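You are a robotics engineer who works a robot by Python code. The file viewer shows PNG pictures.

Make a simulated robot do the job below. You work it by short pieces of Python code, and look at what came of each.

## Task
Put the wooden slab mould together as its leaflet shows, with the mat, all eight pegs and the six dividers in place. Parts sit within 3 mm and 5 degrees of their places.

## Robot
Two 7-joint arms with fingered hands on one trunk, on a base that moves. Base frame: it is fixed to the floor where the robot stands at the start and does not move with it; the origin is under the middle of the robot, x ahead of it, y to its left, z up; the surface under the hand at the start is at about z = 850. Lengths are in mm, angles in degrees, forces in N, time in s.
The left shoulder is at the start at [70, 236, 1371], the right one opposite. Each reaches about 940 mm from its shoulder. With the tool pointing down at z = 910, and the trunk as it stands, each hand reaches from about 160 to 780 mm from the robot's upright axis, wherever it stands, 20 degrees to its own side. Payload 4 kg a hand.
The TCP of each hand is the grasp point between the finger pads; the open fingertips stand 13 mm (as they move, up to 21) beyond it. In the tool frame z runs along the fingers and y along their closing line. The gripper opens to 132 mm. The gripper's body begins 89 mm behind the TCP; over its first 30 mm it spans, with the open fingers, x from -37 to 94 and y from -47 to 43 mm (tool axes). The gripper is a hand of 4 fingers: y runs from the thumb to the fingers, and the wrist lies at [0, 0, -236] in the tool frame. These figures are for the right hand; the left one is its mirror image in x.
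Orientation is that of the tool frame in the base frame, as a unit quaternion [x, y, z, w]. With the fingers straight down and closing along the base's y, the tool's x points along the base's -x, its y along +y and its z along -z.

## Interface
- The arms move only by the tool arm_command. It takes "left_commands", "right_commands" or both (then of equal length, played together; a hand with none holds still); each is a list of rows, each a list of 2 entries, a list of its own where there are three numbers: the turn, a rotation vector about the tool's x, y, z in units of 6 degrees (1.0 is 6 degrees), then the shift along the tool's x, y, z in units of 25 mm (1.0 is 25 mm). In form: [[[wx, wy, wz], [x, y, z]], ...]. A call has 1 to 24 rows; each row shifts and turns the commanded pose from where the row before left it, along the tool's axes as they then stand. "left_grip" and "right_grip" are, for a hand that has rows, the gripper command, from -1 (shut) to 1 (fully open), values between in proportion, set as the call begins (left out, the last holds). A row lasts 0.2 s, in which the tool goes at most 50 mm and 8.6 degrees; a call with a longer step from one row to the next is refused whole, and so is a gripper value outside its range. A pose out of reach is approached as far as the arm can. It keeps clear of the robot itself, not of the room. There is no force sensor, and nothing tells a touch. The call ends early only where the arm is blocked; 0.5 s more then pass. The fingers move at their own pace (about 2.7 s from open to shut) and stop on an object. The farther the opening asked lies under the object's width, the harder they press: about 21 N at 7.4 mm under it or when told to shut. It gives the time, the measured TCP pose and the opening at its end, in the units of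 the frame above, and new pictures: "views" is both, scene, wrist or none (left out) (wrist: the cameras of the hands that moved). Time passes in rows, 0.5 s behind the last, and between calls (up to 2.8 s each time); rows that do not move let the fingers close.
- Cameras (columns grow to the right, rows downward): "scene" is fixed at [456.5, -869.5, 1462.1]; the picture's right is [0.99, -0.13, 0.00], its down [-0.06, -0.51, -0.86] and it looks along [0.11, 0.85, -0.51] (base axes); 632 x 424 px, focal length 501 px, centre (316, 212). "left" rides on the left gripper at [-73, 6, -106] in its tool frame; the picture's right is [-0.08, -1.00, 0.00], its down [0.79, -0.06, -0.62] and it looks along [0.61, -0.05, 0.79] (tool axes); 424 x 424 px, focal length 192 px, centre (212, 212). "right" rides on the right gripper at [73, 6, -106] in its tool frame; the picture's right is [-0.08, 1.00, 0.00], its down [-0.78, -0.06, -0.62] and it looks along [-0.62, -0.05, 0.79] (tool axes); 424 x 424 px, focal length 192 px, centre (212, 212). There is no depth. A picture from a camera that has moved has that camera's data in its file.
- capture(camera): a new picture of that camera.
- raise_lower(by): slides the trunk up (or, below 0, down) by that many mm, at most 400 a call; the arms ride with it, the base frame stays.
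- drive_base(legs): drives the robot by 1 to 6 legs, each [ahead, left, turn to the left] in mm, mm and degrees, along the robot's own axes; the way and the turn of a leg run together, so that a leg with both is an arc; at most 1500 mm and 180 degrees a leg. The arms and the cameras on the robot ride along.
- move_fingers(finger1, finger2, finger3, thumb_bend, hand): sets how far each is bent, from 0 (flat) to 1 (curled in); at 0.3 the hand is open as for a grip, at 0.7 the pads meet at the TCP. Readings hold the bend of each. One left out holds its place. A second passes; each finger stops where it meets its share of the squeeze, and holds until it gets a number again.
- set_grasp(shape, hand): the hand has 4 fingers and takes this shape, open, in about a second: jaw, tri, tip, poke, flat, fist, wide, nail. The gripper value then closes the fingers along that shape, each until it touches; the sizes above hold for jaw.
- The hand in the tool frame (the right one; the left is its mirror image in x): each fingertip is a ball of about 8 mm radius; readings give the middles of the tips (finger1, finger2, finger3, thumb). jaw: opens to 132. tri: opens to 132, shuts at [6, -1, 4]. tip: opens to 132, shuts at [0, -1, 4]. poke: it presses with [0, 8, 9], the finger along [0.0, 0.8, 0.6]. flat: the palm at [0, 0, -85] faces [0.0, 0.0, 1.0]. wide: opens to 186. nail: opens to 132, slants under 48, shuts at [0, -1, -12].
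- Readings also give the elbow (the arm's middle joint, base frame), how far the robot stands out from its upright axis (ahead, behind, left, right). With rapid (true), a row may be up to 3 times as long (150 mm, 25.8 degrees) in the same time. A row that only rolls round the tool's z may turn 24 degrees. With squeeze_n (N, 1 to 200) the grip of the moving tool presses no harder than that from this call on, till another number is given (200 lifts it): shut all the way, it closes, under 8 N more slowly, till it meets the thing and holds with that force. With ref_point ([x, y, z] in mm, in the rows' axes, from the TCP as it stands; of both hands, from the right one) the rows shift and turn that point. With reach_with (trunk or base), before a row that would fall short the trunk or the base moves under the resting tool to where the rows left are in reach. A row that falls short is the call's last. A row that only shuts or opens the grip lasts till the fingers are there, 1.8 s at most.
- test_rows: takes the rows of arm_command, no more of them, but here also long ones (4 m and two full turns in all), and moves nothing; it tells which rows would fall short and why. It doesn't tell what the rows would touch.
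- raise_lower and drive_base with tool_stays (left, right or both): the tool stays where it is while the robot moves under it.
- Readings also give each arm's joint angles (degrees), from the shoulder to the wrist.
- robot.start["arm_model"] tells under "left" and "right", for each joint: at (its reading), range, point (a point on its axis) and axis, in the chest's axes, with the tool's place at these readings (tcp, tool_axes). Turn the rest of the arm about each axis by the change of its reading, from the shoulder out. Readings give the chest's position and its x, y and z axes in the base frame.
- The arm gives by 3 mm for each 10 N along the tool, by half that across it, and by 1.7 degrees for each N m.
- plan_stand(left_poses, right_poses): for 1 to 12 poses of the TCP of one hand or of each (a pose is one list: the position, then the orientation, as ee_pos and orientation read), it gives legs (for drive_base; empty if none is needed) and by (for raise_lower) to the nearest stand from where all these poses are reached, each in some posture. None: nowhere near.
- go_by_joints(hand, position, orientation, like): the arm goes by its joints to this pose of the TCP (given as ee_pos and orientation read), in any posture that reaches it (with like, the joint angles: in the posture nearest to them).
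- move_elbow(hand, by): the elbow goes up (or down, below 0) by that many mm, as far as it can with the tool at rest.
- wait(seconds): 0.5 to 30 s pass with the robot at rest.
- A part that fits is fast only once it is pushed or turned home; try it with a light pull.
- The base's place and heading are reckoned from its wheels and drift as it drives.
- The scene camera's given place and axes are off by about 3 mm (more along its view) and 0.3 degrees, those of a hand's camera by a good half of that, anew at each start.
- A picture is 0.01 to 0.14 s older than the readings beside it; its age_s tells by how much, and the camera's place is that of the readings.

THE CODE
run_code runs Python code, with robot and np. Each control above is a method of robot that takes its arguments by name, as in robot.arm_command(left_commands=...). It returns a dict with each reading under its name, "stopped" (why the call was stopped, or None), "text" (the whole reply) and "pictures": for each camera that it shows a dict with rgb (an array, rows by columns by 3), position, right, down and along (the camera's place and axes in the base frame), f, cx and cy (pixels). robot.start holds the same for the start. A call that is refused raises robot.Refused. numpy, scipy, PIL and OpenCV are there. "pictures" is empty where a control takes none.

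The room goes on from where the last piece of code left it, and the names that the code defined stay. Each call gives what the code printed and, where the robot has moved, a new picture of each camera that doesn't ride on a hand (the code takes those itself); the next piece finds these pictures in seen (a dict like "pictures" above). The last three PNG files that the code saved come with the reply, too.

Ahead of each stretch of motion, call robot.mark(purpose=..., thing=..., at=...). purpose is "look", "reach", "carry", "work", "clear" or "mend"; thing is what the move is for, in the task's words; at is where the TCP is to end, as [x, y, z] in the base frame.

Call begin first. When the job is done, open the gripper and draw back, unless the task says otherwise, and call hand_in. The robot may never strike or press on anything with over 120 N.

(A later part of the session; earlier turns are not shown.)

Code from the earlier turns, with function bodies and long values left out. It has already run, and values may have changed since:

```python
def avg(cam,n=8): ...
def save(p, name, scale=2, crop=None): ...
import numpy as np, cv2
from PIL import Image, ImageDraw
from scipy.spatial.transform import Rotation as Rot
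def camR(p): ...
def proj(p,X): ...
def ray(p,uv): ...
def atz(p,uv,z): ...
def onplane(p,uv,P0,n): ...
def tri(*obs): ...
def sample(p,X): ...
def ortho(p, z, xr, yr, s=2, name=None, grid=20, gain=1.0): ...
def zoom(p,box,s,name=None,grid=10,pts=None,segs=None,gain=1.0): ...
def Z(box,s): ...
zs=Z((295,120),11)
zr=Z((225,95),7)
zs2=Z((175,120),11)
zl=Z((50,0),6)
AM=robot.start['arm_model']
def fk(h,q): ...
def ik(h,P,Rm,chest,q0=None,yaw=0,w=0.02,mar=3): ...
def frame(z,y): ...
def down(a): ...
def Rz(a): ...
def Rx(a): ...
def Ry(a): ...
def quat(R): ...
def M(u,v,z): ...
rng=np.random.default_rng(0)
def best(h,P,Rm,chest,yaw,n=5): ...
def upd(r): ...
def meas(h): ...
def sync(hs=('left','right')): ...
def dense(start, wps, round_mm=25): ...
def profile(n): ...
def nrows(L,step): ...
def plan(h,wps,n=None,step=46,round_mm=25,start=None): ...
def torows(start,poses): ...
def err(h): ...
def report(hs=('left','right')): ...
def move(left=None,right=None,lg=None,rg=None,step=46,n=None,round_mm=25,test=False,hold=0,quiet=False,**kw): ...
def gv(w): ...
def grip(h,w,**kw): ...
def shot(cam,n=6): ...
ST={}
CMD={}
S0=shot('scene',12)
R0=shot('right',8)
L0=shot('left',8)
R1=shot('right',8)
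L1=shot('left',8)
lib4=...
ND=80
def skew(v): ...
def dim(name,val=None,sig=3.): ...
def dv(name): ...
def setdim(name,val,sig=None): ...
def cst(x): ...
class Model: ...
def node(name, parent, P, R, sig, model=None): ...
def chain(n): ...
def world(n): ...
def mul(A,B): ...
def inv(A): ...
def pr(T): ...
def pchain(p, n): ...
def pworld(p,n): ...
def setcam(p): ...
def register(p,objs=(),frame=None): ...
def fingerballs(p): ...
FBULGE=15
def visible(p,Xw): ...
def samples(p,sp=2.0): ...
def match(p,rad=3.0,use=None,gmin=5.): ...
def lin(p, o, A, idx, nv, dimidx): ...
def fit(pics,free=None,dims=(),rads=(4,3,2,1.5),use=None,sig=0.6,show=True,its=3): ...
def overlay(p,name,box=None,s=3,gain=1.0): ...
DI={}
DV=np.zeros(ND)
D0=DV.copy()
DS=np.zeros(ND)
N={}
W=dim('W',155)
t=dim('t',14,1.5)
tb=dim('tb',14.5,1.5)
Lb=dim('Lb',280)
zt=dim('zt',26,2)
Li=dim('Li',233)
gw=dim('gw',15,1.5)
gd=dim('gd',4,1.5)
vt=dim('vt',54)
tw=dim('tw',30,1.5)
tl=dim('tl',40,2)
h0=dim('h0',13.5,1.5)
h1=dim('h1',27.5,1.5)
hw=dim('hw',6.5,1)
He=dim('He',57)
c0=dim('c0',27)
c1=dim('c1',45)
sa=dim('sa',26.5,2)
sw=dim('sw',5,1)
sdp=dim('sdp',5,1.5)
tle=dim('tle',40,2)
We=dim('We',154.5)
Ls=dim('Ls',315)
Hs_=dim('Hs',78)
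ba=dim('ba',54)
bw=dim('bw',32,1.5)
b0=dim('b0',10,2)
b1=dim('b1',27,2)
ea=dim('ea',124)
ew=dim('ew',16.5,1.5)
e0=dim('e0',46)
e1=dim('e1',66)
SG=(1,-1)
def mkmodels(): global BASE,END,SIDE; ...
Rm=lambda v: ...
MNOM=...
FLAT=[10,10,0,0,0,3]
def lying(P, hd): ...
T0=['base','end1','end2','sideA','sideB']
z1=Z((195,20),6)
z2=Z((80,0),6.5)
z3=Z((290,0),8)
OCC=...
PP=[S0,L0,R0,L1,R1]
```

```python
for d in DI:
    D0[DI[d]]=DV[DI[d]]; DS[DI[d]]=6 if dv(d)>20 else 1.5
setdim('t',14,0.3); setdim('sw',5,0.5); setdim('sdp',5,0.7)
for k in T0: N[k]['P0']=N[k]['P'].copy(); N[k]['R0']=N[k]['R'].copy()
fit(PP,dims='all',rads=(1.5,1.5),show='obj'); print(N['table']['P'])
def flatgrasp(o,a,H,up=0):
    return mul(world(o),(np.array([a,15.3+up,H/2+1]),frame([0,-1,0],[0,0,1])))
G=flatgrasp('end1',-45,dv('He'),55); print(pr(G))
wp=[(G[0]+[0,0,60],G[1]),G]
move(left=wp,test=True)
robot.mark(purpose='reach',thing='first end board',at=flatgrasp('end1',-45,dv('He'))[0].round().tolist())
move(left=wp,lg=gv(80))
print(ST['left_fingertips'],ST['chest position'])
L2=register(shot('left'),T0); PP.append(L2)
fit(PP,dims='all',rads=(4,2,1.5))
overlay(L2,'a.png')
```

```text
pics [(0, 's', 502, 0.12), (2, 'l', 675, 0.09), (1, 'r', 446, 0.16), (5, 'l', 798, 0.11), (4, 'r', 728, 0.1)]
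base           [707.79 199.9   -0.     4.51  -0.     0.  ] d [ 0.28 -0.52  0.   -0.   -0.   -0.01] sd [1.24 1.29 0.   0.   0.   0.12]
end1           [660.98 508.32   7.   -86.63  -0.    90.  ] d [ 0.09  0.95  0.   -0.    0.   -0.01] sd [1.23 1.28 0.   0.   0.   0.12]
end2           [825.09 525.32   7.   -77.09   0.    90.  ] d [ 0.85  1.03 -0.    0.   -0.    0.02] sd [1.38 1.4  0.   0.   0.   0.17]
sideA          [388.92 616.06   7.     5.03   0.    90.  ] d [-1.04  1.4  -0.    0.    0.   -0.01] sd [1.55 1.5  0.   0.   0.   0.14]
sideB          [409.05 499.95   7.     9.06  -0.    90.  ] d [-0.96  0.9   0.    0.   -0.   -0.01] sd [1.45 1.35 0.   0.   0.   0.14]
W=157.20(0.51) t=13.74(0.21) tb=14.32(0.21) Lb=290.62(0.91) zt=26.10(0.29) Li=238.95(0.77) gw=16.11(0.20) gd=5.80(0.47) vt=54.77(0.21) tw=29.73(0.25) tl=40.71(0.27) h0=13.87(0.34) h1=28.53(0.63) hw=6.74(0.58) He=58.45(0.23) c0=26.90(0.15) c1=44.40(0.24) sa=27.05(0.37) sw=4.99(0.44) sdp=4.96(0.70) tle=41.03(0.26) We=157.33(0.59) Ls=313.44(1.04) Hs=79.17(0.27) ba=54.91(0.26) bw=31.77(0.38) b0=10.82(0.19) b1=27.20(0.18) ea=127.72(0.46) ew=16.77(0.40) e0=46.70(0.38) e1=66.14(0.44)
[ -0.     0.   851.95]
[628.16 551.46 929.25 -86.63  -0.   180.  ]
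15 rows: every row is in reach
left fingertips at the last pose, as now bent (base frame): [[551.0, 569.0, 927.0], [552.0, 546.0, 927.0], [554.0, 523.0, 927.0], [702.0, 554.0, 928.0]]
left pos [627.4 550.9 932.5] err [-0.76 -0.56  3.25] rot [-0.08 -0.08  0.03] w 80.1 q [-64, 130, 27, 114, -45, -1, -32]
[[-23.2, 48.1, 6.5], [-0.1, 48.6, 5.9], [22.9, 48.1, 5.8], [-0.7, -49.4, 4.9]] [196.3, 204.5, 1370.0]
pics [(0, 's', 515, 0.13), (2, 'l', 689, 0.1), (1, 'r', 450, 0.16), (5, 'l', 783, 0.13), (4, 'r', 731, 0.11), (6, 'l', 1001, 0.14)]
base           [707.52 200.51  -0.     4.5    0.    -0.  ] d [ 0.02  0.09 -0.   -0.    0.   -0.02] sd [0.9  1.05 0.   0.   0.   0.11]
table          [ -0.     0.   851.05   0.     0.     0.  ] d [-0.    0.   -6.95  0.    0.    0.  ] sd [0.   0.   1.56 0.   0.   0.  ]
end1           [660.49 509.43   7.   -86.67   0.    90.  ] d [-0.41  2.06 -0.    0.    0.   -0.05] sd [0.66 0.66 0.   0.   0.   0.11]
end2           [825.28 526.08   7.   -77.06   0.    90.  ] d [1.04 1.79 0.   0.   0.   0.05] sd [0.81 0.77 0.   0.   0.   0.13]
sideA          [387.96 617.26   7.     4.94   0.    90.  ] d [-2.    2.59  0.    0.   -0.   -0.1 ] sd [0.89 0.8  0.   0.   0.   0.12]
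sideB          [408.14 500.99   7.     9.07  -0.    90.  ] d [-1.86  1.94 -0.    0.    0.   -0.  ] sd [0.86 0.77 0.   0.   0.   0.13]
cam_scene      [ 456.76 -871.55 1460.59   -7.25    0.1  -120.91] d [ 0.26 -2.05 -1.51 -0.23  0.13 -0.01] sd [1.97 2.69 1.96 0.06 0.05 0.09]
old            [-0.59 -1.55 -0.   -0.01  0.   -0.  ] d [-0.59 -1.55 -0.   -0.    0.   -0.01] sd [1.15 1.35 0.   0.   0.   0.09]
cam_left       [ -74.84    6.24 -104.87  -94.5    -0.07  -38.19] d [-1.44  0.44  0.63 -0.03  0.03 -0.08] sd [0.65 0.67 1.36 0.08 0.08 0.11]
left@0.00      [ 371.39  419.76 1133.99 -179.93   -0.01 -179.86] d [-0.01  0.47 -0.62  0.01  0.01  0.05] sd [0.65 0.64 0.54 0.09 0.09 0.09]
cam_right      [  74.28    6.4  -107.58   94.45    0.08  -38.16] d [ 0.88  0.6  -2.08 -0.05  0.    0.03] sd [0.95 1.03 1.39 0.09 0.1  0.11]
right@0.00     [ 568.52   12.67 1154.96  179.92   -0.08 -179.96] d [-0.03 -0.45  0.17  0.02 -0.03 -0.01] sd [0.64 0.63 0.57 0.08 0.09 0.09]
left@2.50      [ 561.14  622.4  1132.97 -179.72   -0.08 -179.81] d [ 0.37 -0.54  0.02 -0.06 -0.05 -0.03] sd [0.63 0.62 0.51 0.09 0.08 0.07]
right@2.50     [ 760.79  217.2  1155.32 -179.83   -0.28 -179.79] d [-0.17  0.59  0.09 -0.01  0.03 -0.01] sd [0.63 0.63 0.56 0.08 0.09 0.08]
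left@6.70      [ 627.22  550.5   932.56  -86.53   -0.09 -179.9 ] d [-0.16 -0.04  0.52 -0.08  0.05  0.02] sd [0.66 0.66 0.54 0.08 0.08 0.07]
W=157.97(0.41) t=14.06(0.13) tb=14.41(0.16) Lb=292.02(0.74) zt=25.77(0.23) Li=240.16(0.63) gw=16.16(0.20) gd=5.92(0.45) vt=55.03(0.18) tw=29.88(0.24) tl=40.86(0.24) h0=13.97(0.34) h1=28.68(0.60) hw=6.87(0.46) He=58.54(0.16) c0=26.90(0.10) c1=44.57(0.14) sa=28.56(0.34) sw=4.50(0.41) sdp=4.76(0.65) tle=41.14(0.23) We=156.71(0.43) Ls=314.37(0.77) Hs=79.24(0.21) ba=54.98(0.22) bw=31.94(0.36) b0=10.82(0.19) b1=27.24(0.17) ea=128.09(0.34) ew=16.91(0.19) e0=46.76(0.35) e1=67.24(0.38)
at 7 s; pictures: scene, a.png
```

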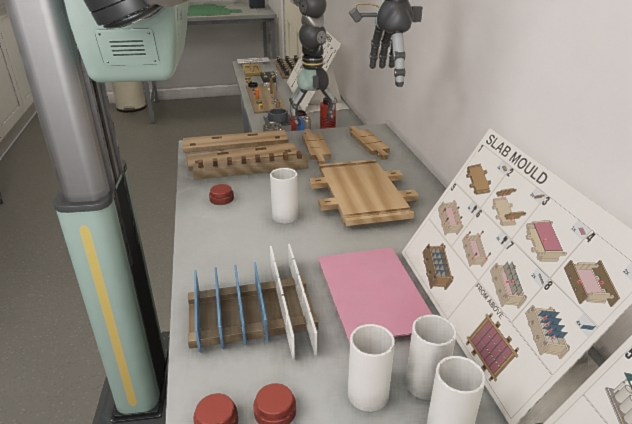

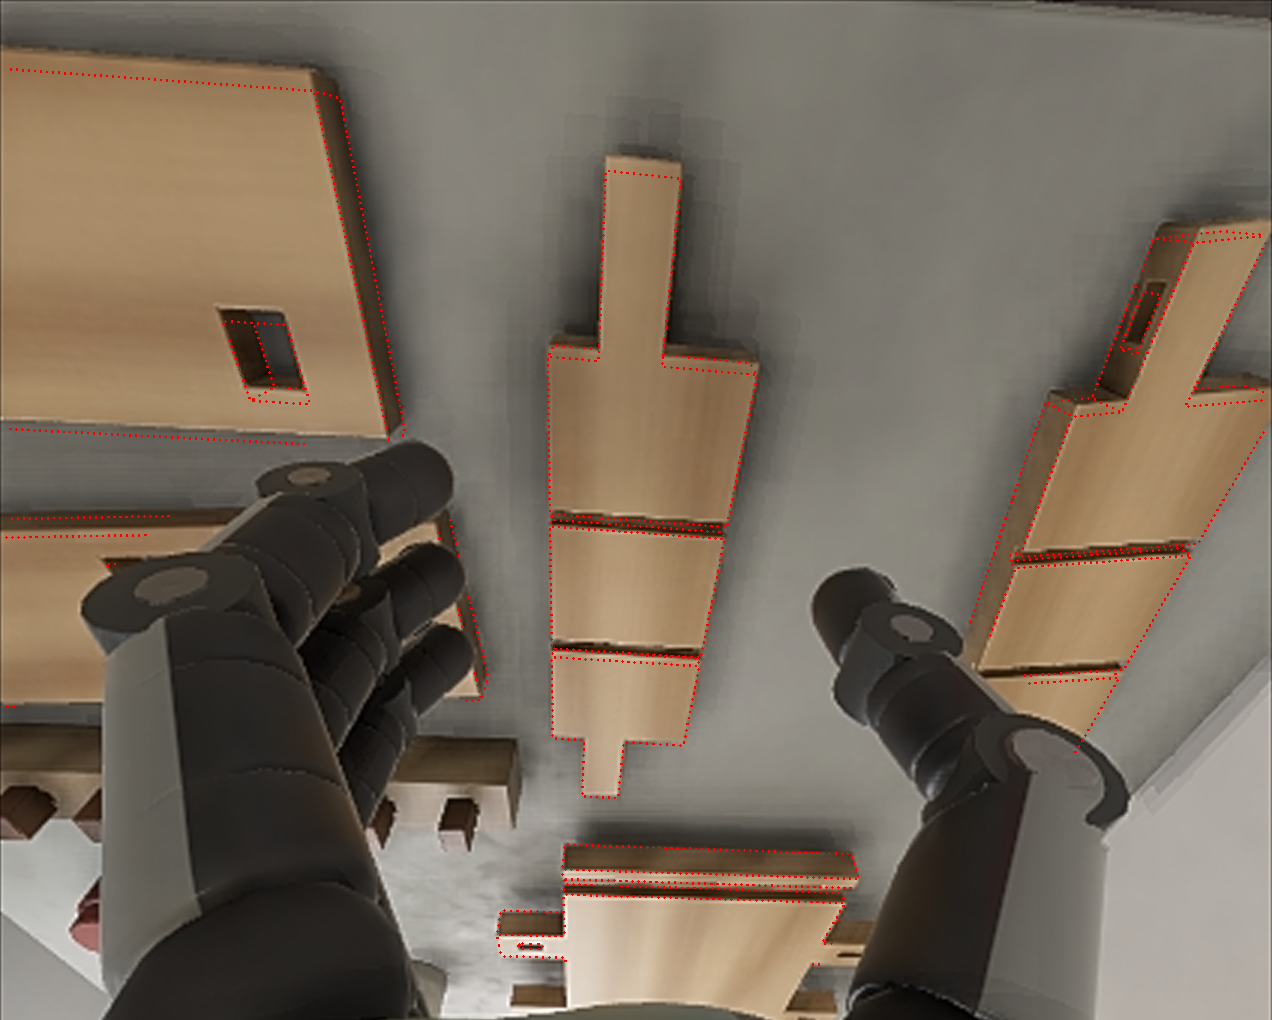

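```python
z4=Z((0,0),3)
L2['pts']=[('end1',(-We/2-tle,t/2,c1),z4(606,156)),('end1',(-We/2-tle,t/2,c0),z4(683,162)),('end1',(-We/2,t/2,He),z4(549,346)),('end1',(-We/2,t/2,0),z4(760,361)),('end1',(We/2,t/2,He),z4(553,738)),('end1',(We/2,t/2,0),z4(683,745)),('end1',(We/2+tle,t/2,c1),z4(583,797)),
('sideA',(Ls/2,t/2,0),z4(310,67)),('sideA',(Ls/2,t/2,Hs_),z4(388,437)),('sideB',(Ls/2,t/2,Hs_),z4(481,698)),('end2',(-We/2,t/2,He),z4(1073,404)),('end2',(-We/2-tle,t/2,c1),z4(1196,227)),('base',(-W/2,Lb/2,zt),z4(562,877)),('base',(W/2,Lb/2,zt),z4(858,881))]
fit([L2],free=[L2['alias']['left']],rads=(0,),its=6)
fit(PP,dims='all',rads=(2,1.5,1.5))
overlay(L2,'a.png')
```

```text
pics [(6, 'l', 28, 0.59)]
left@6.70      [ 627.4   547.2   932.07  -86.48    0.25 -179.69] d [ 0.02 -3.35  0.04  0.27 -0.14  0.08] sd [0.2  0.17 0.26 0.08 0.09 0.06]
pics [(0, 's', 499, 0.12), (2, 'l', 687, 0.1), (1, 'r', 452, 0.15), (5, 'l', 802, 0.12), (4, 'r', 731, 0.1), (6, 'l', 1394, 0.12)]
base           [706.84 201.19  -0.     4.52   0.    -0.  ] d [-0.66  0.77  0.   -0.    0.    0.  ] sd [0.89 1.04 0.   0.   0.   0.11]
table          [ -0.     0.   851.01   0.     0.     0.  ] d [-0.    0.   -6.99  0.    0.    0.  ] sd [0.   0.   1.55 0.   0.   0.  ]
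end1           [659.84 510.17   7.   -86.63   0.    90.  ] d [-1.06  2.8  -0.    0.    0.   -0.01] sd [0.65 0.65 0.   0.   0.   0.11]
end2           [824.22 527.19   7.   -77.07   0.    90.  ] d [-0.01  2.9  -0.    0.   -0.    0.03] sd [0.79 0.74 0.   0.   0.   0.12]
sideA          [387.09 618.27   7.     5.07   0.    90.  ] d [-2.86  3.61 -0.    0.    0.    0.03] sd [0.88 0.79 0.   0.   0.   0.12]
sideB          [407.39 501.8    7.     9.1   -0.    90.  ] d [-2.61  2.75  0.    0.   -0.    0.03] sd [0.85 0.76 0.   0.   0.   0.13]
cam_scene      [ 456.58 -869.87 1460.6    -7.22    0.12 -120.93] d [ 0.08 -0.37 -1.5  -0.24  0.15  0.01] sd [1.97 2.67 1.94 0.06 0.05 0.09]
old            [-0.09 -1.48 -0.    0.02  0.   -0.  ] d [-0.09 -1.48 -0.   -0.    0.    0.02] sd [1.14 1.34 0.   0.   0.   0.09]
cam_left       [ -72.99    7.18 -105.47  -94.53   -0.01  -38.05] d [ 0.41  1.38  0.03  0.02 -0.12 -0.11] sd [0.64 0.66 1.35 0.07 0.07 0.1 ]
left@0.00      [ 371.37  419.51 1134.24 -179.95    0.01 -179.87] d [-0.03  0.22 -0.37  0.03 -0.01  0.03] sd [0.65 0.63 0.51 0.09 0.09 0.09]
cam_right      [  74.81    6.78 -106.97   94.43    0.11  -38.16] d [ 1.41  0.98 -1.47 -0.07 -0.    0.02] sd [0.94 1.02 1.38 0.09 0.1  0.1 ]
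right@0.00     [ 568.58   12.87 1154.88  179.92   -0.09 -179.94] d [ 0.03 -0.25  0.1  -0.   -0.02 -0.01] sd [0.64 0.63 0.57 0.08 0.09 0.09]
left@2.50      [ 561.21  622.94 1133.34 -179.71   -0.05 -179.8 ] d [ 0.44  0.01  0.39 -0.07 -0.08 -0.02] sd [0.63 0.61 0.51 0.09 0.08 0.07]
right@2.50     [ 760.62  217.09 1155.33 -179.82   -0.27 -179.82] d [-0.34  0.47  0.09  0.02  0.02 -0.  ] sd [0.63 0.63 0.56 0.08 0.09 0.08]
left@6.70      [ 627.33  550.05  932.01  -86.51   -0.06 -179.87] d [-0.05 -0.5  -0.02 -0.04  0.02  0.04] sd [0.66 0.66 0.52 0.08 0.07 0.07]
W=157.53(0.40) t=14.14(0.12) tb=14.36(0.15) Lb=291.27(0.73) zt=26.15(0.20) Li=239.50(0.62) gw=16.15(0.20) gd=5.87(0.46) vt=54.89(0.18) tw=29.80(0.24) tl=40.76(0.24) h0=13.91(0.33) h1=28.59(0.29) hw=6.92(0.43) He=58.56(0.16) c0=26.88(0.10) c1=44.56(0.14) sa=27.01(0.11) sw=5.16(0.17) sdp=4.84(0.37) tle=40.99(0.13) We=157.56(0.38) Ls=314.37(0.77) Hs=79.36(0.19) ba=55.02(0.21) bw=31.82(0.35) b0=10.87(0.18) b1=27.29(0.16) ea=128.12(0.34) ew=16.88(0.18) e0=46.92(0.18) e1=66.69(0.23)
at 7 s; pictures: a.png
```

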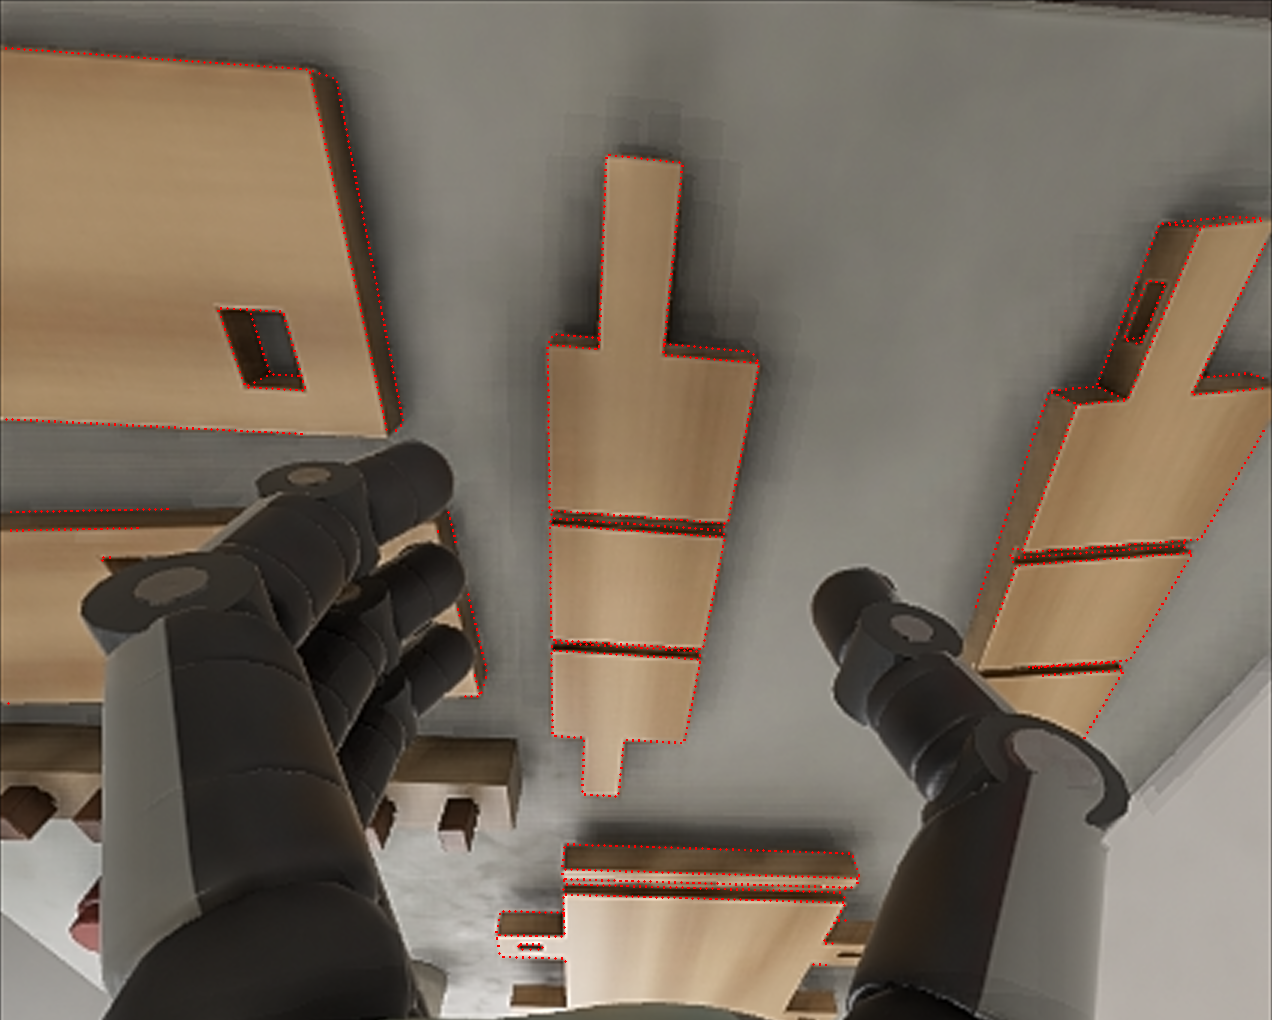

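```python
def ballsil(p,c,r,n=72):
    d=c-p['position']; L=np.linalg.norm(d); d=d/L; a=np.cross(d,[0.3,0.5,0.8]); a/=np.linalg.norm(a); b=np.cross(d,a)
    th=np.linspace(0,2*np.pi,n,endpoint=False); rr=r*np.sqrt(1-(r/L)**2)
    return c-d*r*r/L+rr*(np.cos(th)[:,None]*a+np.sin(th)[:,None]*b)
def showtips(p,box,s,h=None,r=8):
    setcam(p); im=zoom(p,box,s,grid=0,gain=1.6); d=ImageDraw.Draw(im); h=h or p['cam']; P,R=pworld(p,h)
    for tp in p['st'][h+'_fingertips']:
        for q in (proj(p,ballsil(p,P+R@np.array(tp),r))-box[:2])*s: d.ellipse([q[0]-1,q[1]-1,q[0]+1,q[1]+1],fill=(255,0,0))
    return im
def stack(ims,name,hor=True):
    Wd=sum(i.width for i in ims) if hor else max(i.width for i in ims); Ht=max(i.height for i in ims) if hor else sum(i.height for i in ims)
    o=Image.new('RGB',(Wd,Ht)); k=0
    for i in ims: o.paste(i,(k,0) if hor else (0,k)); k+=i.width if hor else i.height
    o.save(name)
stack([showtips(L2,(105,135,175,245),8),showtips(L2,(255,135,325,245),8)],'a.png')
stack([showtips(L1,(65,135,135,245),8),showtips(L1,(290,135,360,245),8)],'b.png')
stack([showtips(R1,(65,135,135,245),8),showtips(R1,(290,135,360,245),8)],'c.png')
```

```text
at 7 s; pictures: a.png, b.png, c.png
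```

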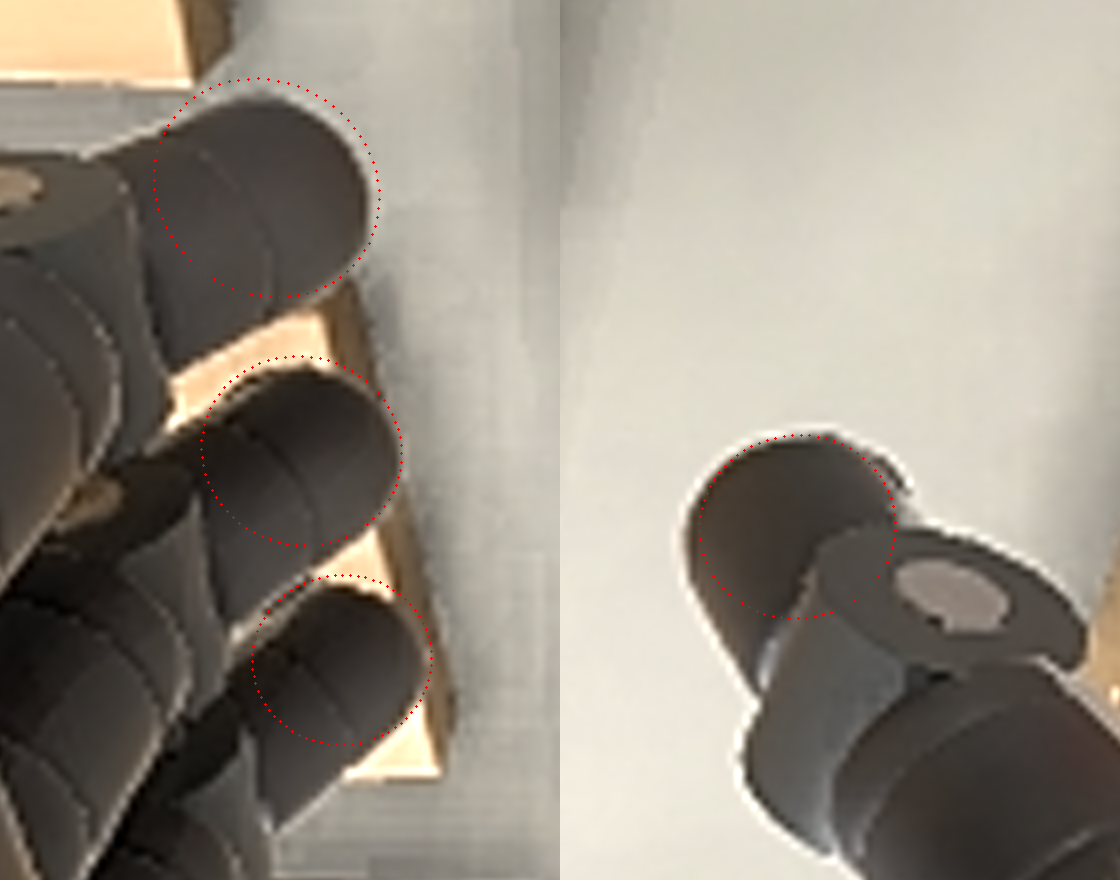

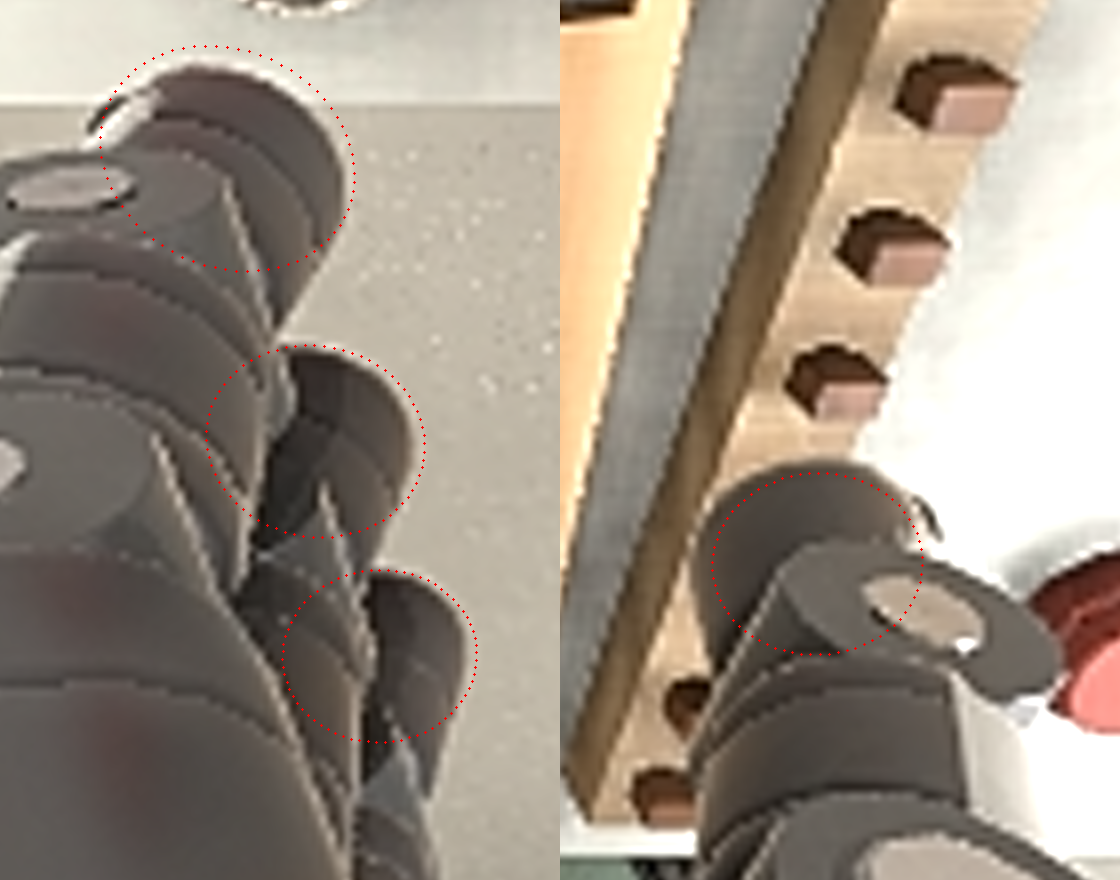

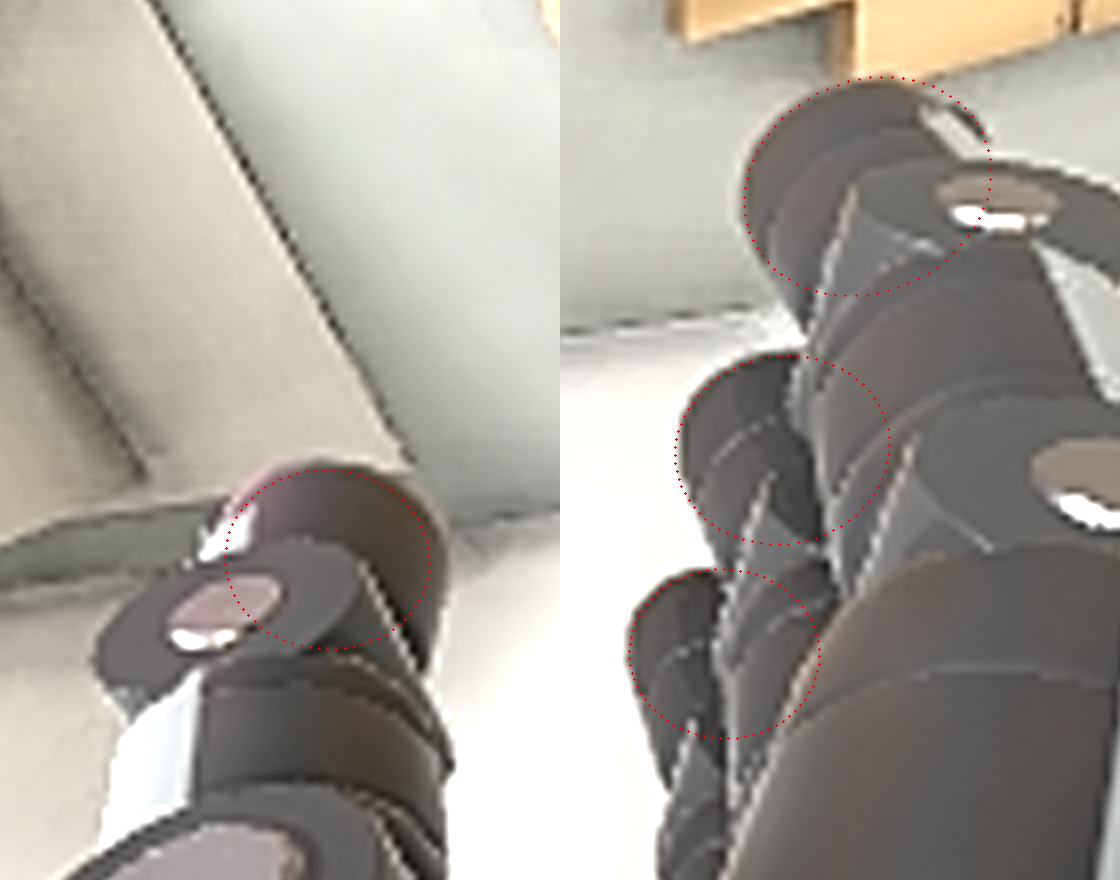

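```python
def rebase(p,hs=('left','right')):
    for h in hs: CMD[h]=pworld(p,h)
rebase(L2,['left'])
def flatgrasp(o,a,H,up=0):
    return mul(world(o),(np.array([a,8.2+up,H/2+0.5]),frame([0,-1,0],[0,0,1])))
G=flatgrasp('end1',-45,dv('He')); print(pr(G))
move(left=[(G[0]+[0,0,25],G[1]),G],step=22,round_mm=8)
grip('left',40)
L3=register(shot('left'),T0)
fit([L3],free=[L3['alias']['left']],rads=(4,2,1.5),use=['base','end2','sideA','sideB'])
overlay(L3,'a.png')
```

```text
[627.46 553.34 866.21 -86.63   0.   180.  ]
left pos [626.3 553.9 884.1] err [-1.16  0.56 17.89] rot [-0.   -0.   -0.05] w 80.1 q [-66, 146, 10, 110, -22, 1, -25]
left pos [626.3 554.1 884.1] err [-1.16  0.76 17.89] rot [-0.08  0.08 -0.05] w 39.5 q [-66, 146, 10, 110, -22, 1, -25]
  tips [[-23.2, 26.6, 4.6], [0.0, 26.5, 5.3], [22.9, 26.8, 5.0], [-0.1, -27.5, 2.2]]
pics [(7, 'l', 735, 0.16)]
left@9.50      [626.82 553.31 884.36 -86.52   0.   179.95] d [ 0.56 -0.81 -0.24  0.   -0.05  0.05] sd [0.05 0.04 0.04 0.03 0.02 0.02]
at 10 s; pictures: scene, a.png
```

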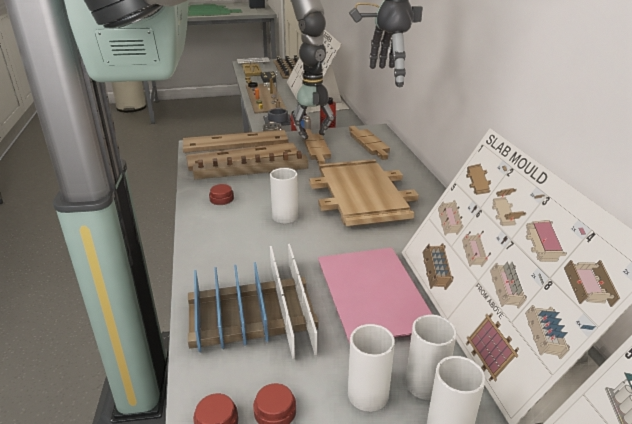

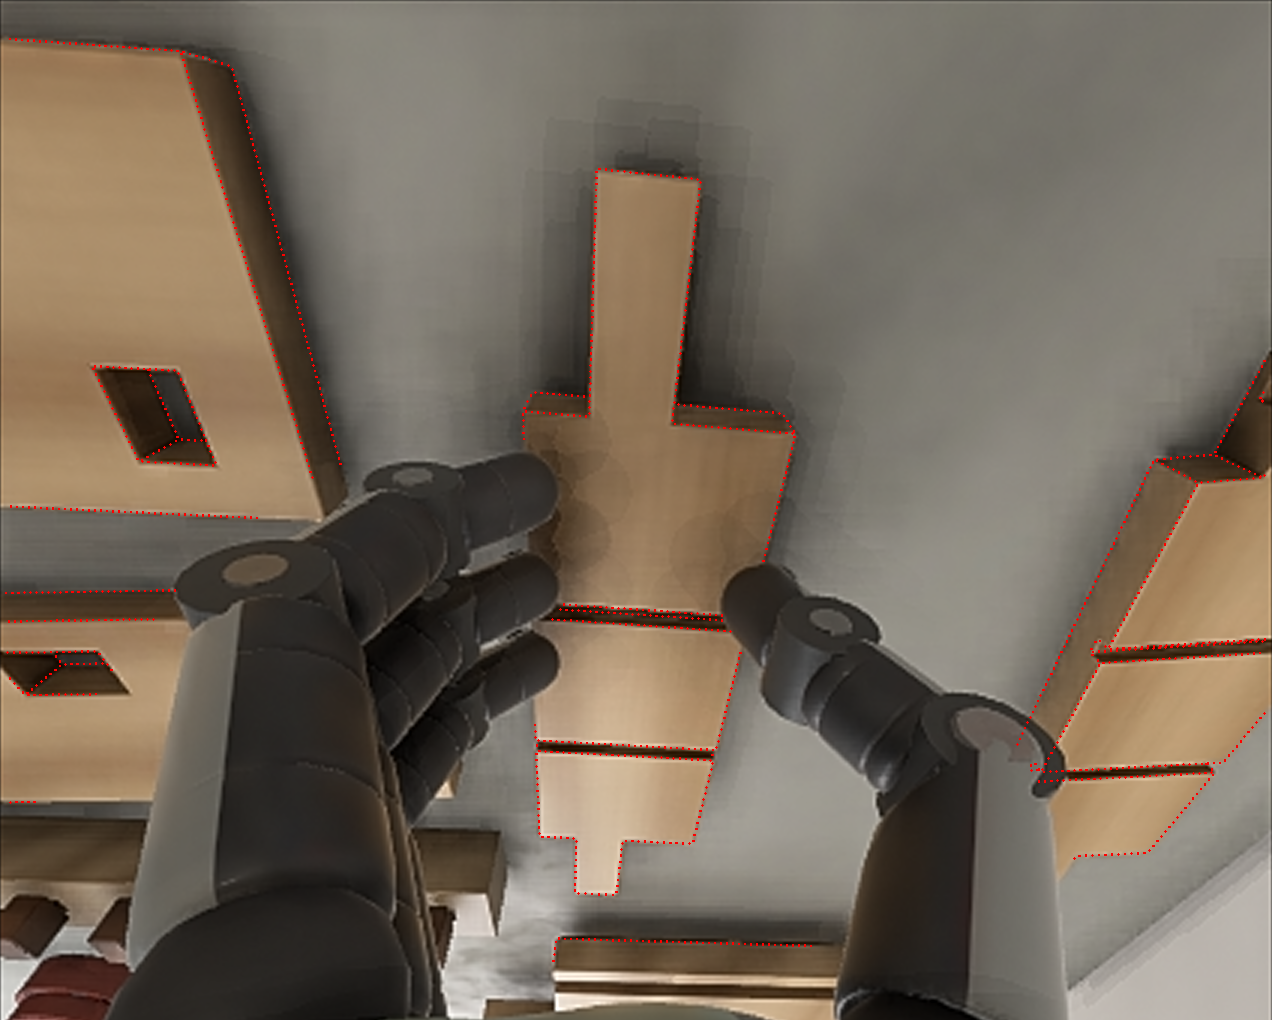

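```python
for k,v in ST.items(): print(k,v)
def chest(): return np.array(ST['chest position'],float)
def manifold(h,P,R,n=60,ch=None,mar=1):
    rg=np.array(AM[h]['range']); out=[]; ch=chest() if ch is None else ch
    for i in range(n):
        q0=rg[:,0]+(0.03+0.94*rng.random(7))*(rg[:,1]-rg[:,0])
        q,e=ik(h,P,R,ch,q0,0,w=0.002,mar=mar)
        if e<0.5: out.append((q,fk(h,q)[2][3]+ch,np.minimum(q-rg[:,0],rg[:,1]-q).min()))
    return sorted(out,key=lambda x:x[1][2])
for q,el,m in manifold('left',*G): print(q.round(),el.round(),round(m))
```

```text
stopped None
t 9.5
left_ee_pos [626.3, 554.1, 884.1]
left_orientation [0.727, -0.686, 0.0, 0.001]
left_gripper_width 39.5
left_shape jaw
left_bend [0.59, 0.59, 0.59, 0.58]
left_fingertips [[-23.2, 26.6, 4.6], [0.0, 26.5, 5.3], [22.9, 26.8, 5.0], [-0.1, -27.5, 2.2]]
left_joint angles [-66.2, 146.3, 9.6, 110.0, -21.9, 1.0, -25.1]
left_elbow [539.5, 626.2, 1459.8]
right_ee_pos [758.8, 215.9, 1155.0]
right_orientation [-0.002, 1.0, -0.001, -0.001]
right_gripper_width 131.9
right_shape jaw
right_bend [0.3, 0.3, 0.3, 0.3]
right_fingertips [[23.0, 73.8, 4.7], [-0.4, 73.5, 4.6], [-23.3, 74.2, 4.9], [0.1, -74.7, 4.1]]
right_joint angles [109.8, 3.2, -103.7, 73.8, -83.8, 22.3, 69.4]
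right_elbow [590.7, -21.2, 1481.7]
trunk travel left (down, up) [-850.0, 90.0]
robot x, y, heading [190.8, 200.0, 0.3]
stands out [620.0, 288.0, 504.0, 300.0]
chest position [196.9, 203.1, 1371.5]
chest axes [[1.0, 0.0043, -0.004], [-0.0043, 1.0, -0.0013], [0.004, 0.0014, 1.0]]
arm_model {'left': {'at': [-7.22, 115.36, 6.36, 128.81, -72.38, 18.24, -135.27], 'range': [[-66.0, 170.0], [-23.0, 147.0], [-147.0, 147.0], [2.0, 144.0], [-84.0, 84.0], [-115.0, 115.0], [-172.0, 172.0]], 'point': [[65.6, 159.8, 0.8], [65.6, 233.0, 0.9], [71.0, 327.1, 45.4], [115.2, 545.2, 148.4], [344.9, 397.4, 78.6], [362.6, 415.1, 4.2], [362.9, 415.2, -50.8]], 'axis': [[0.0, -1.0, -0.0018], [0.9925, 0.0002, -0.1225], [-0.0525, -0.9029, -0.4267], [-0.0001, 0.4273, -0.9041], [-0.6667, -0.6739, -0.3184], [-0.7104, 0.7038, -0.0021], [-0.0055, -0.0026, 1.0]], 'slides': [False, False, False, False, False, False, False], 'tcp': [363.9, 415.7, -232.1], 'tool_axes': [[-1.0, 0.0001, -0.0055], [0.0, 1.0, 0.0027], [0.0055, 0.0026, -1.0]]}, 'right': {'at': [109.83, 3.33, -103.71, 73.72, -83.68, 22.37, 69.27], 'range': [[-66.0, 170.0], [-23.0, 147.0], [-147.0, 147.0], [2.0, 144.0], [-84.0, 84.0], [-115.0, 115.0], [-172.0, 172.0]], 'point': [[65.6, -164.7, 0.2], [65.6, -238.0, 0.1], [163.3, -244.1, 35.7], [395.6, -227.9, 112.4], [532.5, 18.1, 97.1], [560.8, 7.6, 24.6], [561.1, 7.8, -30.4]], 'axis': [[0.0, -1.0, -0.0018], [0.3422, 0.0017, -0.9396], [0.938, -0.0588, 0.3416], [-0.3195, 0.2349, 0.918], [0.8628, -0.3284, 0.3844], [0.3542, 0.9351, 0.0039], [0.0053, 0.0022, -1.0]], 'slides': [False, False, False, False, False, False, False], 'tcp': [562.0, 8.2, -211.7], 'tool_axes': [[-1.0, 0.0004, -0.0053], [0.0003, 1.0, 0.0022], [0.0053, 0.0022, -1.0]]}}
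left joints allow a turn about the tool's z of [140.0, -190.0]
left hand out of reach, approached as far as the arm can row 3 (row 3: joint 1, 2 at its end (1 is at the shoulder); short by 6.0 mm and 0.0 degrees)
[  -1.    2.   15.  107.    6. -107.  162.] [ 290.  456. 1025.] 8
[   1.   -3.   22.  107.  -10. -108.  171.] [ 299.  431. 1025.] 1
[  -1.    7.    8.  107.   24. -108.  152.] [ 288.  485. 1028.] 7
[   8.  -11.   37.  105.  -44. -110. -171.] [ 336.  387. 1035.] 1
[   8.  -11.   37.  105.  -44. -110. -171.] [ 336.  387. 1035.] 1
[  -0.   14.   -1.  105.   45. -110.  142.] [ 294.  521. 1035.] 5
[  -0.   14.   -1.  105.   45. -110.  142.] [ 294.  521. 1036.] 5
[   0.   15.   -2.  105.   47. -111.  141.] [ 295.  525. 1037.] 4
[   2.   21.  -11.  103.   63. -114.  132.] [ 307.  557. 1048.] 1
[   2.   21.  -11.  103.   63. -114.  132.] [ 307.  557. 1048.] 1
[   2.   21.  -11.  103.   63. -114.  132.] [ 307.  557. 1048.] 1
[   2.   21.  -11.  103.   63. -114.  132.] [ 307.  557. 1048.] 1
[   2.   21.  -11.  103.   63. -114.  132.] [ 307.  557. 1048.] 1
[   2.   21.  -11.  103.   63. -114.  132.] [ 307.  557. 1048.] 1
[ 36.  58. -53.  99. -83. -27. -56.] [ 401.  716. 1217.] 1
[ 36.  58. -53.  99. -83. -27. -56.] [ 401.  716. 1217.] 1
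[ 36.  58. -53.  99. -83. -27. -56.] [ 401.  716. 1217.] 1
[ 36.  58. -53.  99. -83. -27. -56.] [ 401.  716. 1217.] 1
[ 36.  58. -53.  99. -83. -27. -56.] [ 401.  716. 1217.] 1
[ 40.  59. -58. 100. -81. -25. -55.] [ 405.  720. 1228.] 3
[ 42.  59. -61. 100. -79. -24. -54.] [ 408.  721. 1234.] 5
[ 44.  60. -64. 100. -78. -23. -54.] [ 411.  723. 1240.] 6
[ 45.  60. -66. 100. -77. -23. -54.] [ 412.  724. 1243.] 7
[ 55.  62. -80. 101. -72. -19. -51.] [ 424.  727. 1269.] 12
[ 62.  62. -90. 102. -68. -17. -50.] [ 433.  728. 1285.] 16
[ 63.  62. -90. 102. -68. -17. -50.] [ 433.  728. 1285.] 16
[ 63.  62. -91. 102. -68. -17. -50.] [ 434.  728. 1287.] 16
[ 65.  62. -93. 102. -67. -16. -49.] [ 435.  728. 1290.] 17
[  72.   61. -103.  103.  -64.  -14.  -48.] [ 444.  726. 1307.] 20
[  73.   61. -104.  103.  -63.  -14.  -47.] [ 446.  726. 1309.] 21
[  78.   61. -110.  103.  -61.  -13.  -46.] [ 452.  724. 1320.] 23
[  83.   59. -118.  104.  -57.  -11.  -45.] [ 461.  721. 1334.] 27
[  85.   59. -121.  104.  -56.  -10.  -44.] [ 464.  719. 1340.] 26
[  87.   58. -124.  104.  -55.  -10.  -43.] [ 467.  717. 1344.] 23
[ 89. -22. 127. 104.  54.  -9.  14.] [ 594.  329. 1348.] 1
[ 89. -22. 127. 104.  54.  -9.  14.] [ 594.  329. 1348.] 1
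[ 89. -22. 127. 104.  54.  -9.  14.] [ 594.  329. 1348.] 1
[  91.   56. -130.  104.  -51.   -8.  -42.] [ 476.  712. 1358.] 17
[  92.   56. -131.  104.  -51.   -8.  -42.] [ 477.  711. 1359.] 16
[ 92. -19. 132. 105.  49.  -7.  12.] [ 599.  343. 1365.] 4
[ 95. -17. 136. 105.  46.  -6.  10.] [ 602.  354. 1378.] 6
[  98.   52. -141.  105.  -45.   -6.  -39.] [ 492.  699. 1380.] 6
[ 100.   50. -146.  105.  -42.   -5.  -37.] [ 500.  691. 1391.] 1
[100. -10. 146. 106.  35.  -3.   5.] [ 606.  392. 1411.] 1
[100. -10. 146. 106.  35.  -3.   5.] [ 606.  392. 1411.] 1
[100. -10. 146. 106.  35.  -3.   5.] [ 606.  392. 1411.] 1
at 10 s; pictures: none, as the robot has not moved
```

```python
def qnow(h): return np.array(ST[h+'_joint angles'],float)
for up in (80,130,180):
    Pa=G[0]+[0,0,up]
    qa,e=ik('left',Pa,G[1],chest(),qnow('left'),w=0.02,mar=0.5)
    qb,e2=ik('left',G[0]+[0,0,up],G[1],chest(),[75,61,-105,102,-63,-14,-47],w=0.02)
    print(up,qa.round(),e,qb.round(),e2)
    for k in np.linspace(0,1,9):
        p,R,pts=fk('left',qa+(qb-qa)*k); print('   ',(p+chest()).round(),R[:,2].round(2),(pts[3]+chest()).round())
r=robot.test_rows(left_commands=torows(meas('left'),[G])); print(r['text'])
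```

```text
80 [-56. 145.   7. 115. -25.   5. -25.] 0.0012703190869327095 [  82.   65. -102.  111.  -73.  -10.  -42.] 0.001991838005345822
    [627. 553. 946.] [ 0.  0. -1.] [ 518.  630. 1510.]
    [ 630.  687. 1006.] [ 0.1   0.14 -0.99] [ 439.  682. 1546.]
    [ 590.  768. 1029.] [ 0.12  0.19 -0.97] [ 359.  725. 1542.]
    [ 545.  790. 1010.] [ 0.11  0.14 -0.98] [ 297.  757. 1504.]
    [524. 762. 968.] [ 0.09  0.04 -0.99] [ 267.  777. 1446.]
    [530. 701. 931.] [ 0.07 -0.07 -1.  ] [ 273.  785. 1385.]
    [556. 631. 913.] [ 0.03 -0.14 -0.99] [ 312.  780. 1340.]
    [589. 577. 919.] [-0.   -0.12 -0.99] [ 370.  764. 1324.]
    [627. 553. 946.] [ 0.  0. -1.] [ 433.  739. 1344.]
130 [-46. 145.   6. 119. -28.   9. -24.] 0.002447105533122548 [ 88.  67. -99. 115. -80.  -5. -39.] 0.0031040339139042647
    [627. 553. 996.] [ 0.  0. -1.] [ 492.  631. 1549.]
    [ 626.  670. 1047.] [ 0.1   0.1  -0.99] [ 410.  682. 1571.]
    [ 590.  739. 1062.] [ 0.13  0.13 -0.98] [ 334.  724. 1556.]
    [ 554.  756. 1041.] [ 0.13  0.07 -0.99] [ 279.  756. 1511.]
    [ 539.  728. 1004.] [ 0.12 -0.03 -0.99] [ 256.  776. 1451.]
    [546. 673. 973.] [ 0.09 -0.13 -0.99] [ 268.  784. 1392.]
    [568. 613. 960.] [ 0.04 -0.18 -0.98] [ 309.  781. 1351.]
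    [595. 569. 968.] [ 0.   -0.14 -0.99] [ 367.  767. 1339.]
    [627. 553. 996.] [ 0. -0. -1.] [ 427.  744. 1361.]
180 [-37. 146.   4. 122. -30.  15. -24.] 0.003593996170509187 [ 105.   67. -111.  118.  -81.    2.  -36.] 0.008134320559547638
    [ 627.  553. 1046.] [ 0.  0. -1.] [ 463.  628. 1584.]
    [ 619.  662. 1092.] [ 0.11  0.06 -0.99] [ 374.  680. 1595.]
    [ 583.  720. 1098.] [ 0.16  0.05 -0.99] [ 297.  724. 1567.]
    [ 554.  725. 1070.] [ 0.17 -0.04 -0.98] [ 249.  756. 1511.]
    [ 548.  688. 1032.] [ 0.16 -0.16 -0.97] [ 237.  776. 1445.]
    [ 560.  630. 1007.] [ 0.12 -0.25 -0.96] [ 262.  785. 1389.]
    [ 580.  576. 1001.] [ 0.05 -0.28 -0.96] [ 312.  781. 1359.]
    [ 602.  546. 1014.] [ 0.   -0.19 -0.98] [ 372.  767. 1364.]
    [ 627.  553. 1046.] [ 0. -0. -1.] [ 424.  744. 1404.]
left hand would fall short: row 1 (row 1: joint 1, 2 at its end (1 is at the shoulder); short by 17.0 mm and 0.0 degrees; another posture of the arm reaches the last pose; with reach_with the robot looks for a place from which the rows are in reach)
left fingertips at the last pose, as now bent (base frame): [[599.0, 574.0, 862.0], [600.0, 551.0, 862.0], [601.0, 528.0, 862.0], [655.0, 554.0, 864.0]]
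at 10 s; pictures: scene
```

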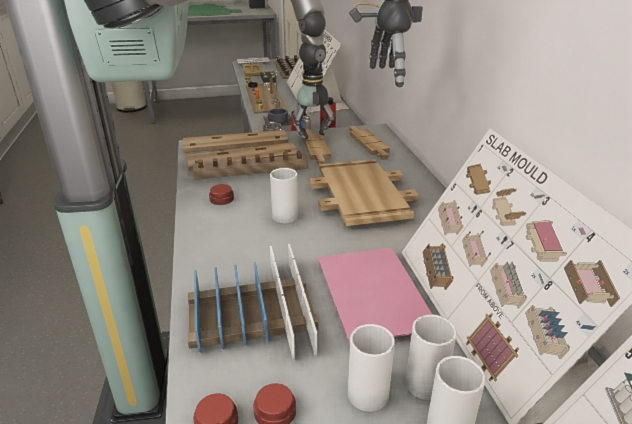

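```python
src=open('lib3.py').read()
src=src.replace("""        if r['stopped']:
            print('STOPPED',r['stopped']); print(r['text']); break""","""        short=[k for k in r if 'out of reach' in k or 'short' in k]
        if r['stopped'] or short:
            print('STOPPED',r['stopped'],[(k,r[k]) for k in short]); print(r['text'][-400:]); sync(W.keys()); raise RuntimeError('move ended early')""")
src=src.replace("""    k=int(np.ceil(n/24)); cuts""","""    if check:
        k=int(np.ceil(n/24)); args={}
        for h in PS:
            ps=PS[h][k-1::k]
            if n%k: ps=ps+[PS[h][-1]]
            args[h+'_commands']=torows(CMD[h],ps)
        tx=robot.test_rows(**args)['text']
        if 'every row is in reach' not in tx or 'fall short' in tx: print(tx); raise RuntimeError('not in reach; nothing moved')
    k=int(np.ceil(n/24)); cuts""").replace("quiet=False,","quiet=False,check=True,")
src=src.replace("""    for k,v in r.items():
        if k not in ('pictures','text'): ST[k]=v""","""    for k,v in r.items():
        if k not in ('pictures','text','arm_model') and 'out of reach' not in k: ST[k]=v""")
open('lib3.py','w').write(src); exec(src)
ST.pop('arm_model'); [ST.pop(k) for k in list(ST) if 'out of reach' in k]
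rebase(L3,['left'])
robot.mark(purpose='mend',thing='first end board',at=(G[0]+[0,0,85]).round().tolist())
move(left=[(G[0]+[0,0,100],G[1])],lg=gv(80))
r=upd(robot.go_by_joints(hand='left',position=(G[0]+[0,0,85]).tolist(),orientation=quat(G[1]),like=[82,65,-102,111,-73,-10,-42]))
print(r['text'])
CMD['left']=(G[0]+[0,0,85],G[1]); report()
move(left=[G],test=True)
```

```text
left pos [629.2 554.8 967.8] err [1.74 1.46 1.59] rot [-0.08  0.08 -0.29] w 77.8 q [-53, 136, 17, 117, -39, 5, -29]
t: 17.3
left_ee_pos: [627.2, 553.4, 953.0]
left_orientation: [0.728, -0.686, 0.0, -0.001]
left_gripper_width: 77.8
left_shape: jaw
left_bend: [0.46, 0.46, 0.46, 0.47]
left_fingertips: [[-23.6, 47.4, 4.9], [-0.1, 47.7, 5.0], [22.9, 48.0, 5.2], [0.4, -49.9, 3.9]]
left_joint angles: [85.1, 65.4, -103.3, 112.9, -74.3, -9.1, -40.4]
left_elbow: [428.7, 738.7, 1344.7]
right_ee_pos: [758.8, 215.9, 1155.0]
right_orientation: [-0.002, 1.0, -0.001, -0.001]
right_gripper_width: 131.9
right_shape: jaw
right_bend: [0.3, 0.3, 0.3, 0.3]
right_fingertips: [[23.0, 73.8, 4.7], [-0.4, 73.5, 4.6], [-23.3, 74.2, 4.9], [0.1, -74.7, 4.1]]
right_joint angles: [110.0, 3.2, -103.6, 73.6, -83.9, 22.6, 69.2]
right_elbow: [593.0, -19.6, 1484.7]
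trunk travel left (down, up): [-850.0, 90.0]
robot x, y, heading: [190.8, 200.0, 0.3]
stands out: [620.0, 288.0, 616.0, 299.0]
chest position: [196.2, 203.9, 1369.3]
chest axes: [[1.0, 0.0043, -0.0037], [-0.0043, 1.0, -0.0017], [0.0037, 0.0017, 1.0]]
left pos [627.2 553.4 953. ] err [-0.26  0.06  1.79] rot [ 0.08 -0.08  0.03] w 77.8 q [85, 65, -103, 113, -74, -9, -40]
right pos [ 758.8  215.9 1155. ] err [-2.3 -1.3  0. ] rot [ 0.11 -0.11 -0.  ] w 131.9 q [110, 3, -104, 74, -84, 23, 69]
2 rows: every row is in reach
left fingertips at the last pose, as now bent (base frame): [[578.0, 573.0, 861.0], [580.0, 551.0, 861.0], [581.0, 528.0, 861.0], [676.0, 556.0, 862.0]]
at 17 s; pictures: scene
```

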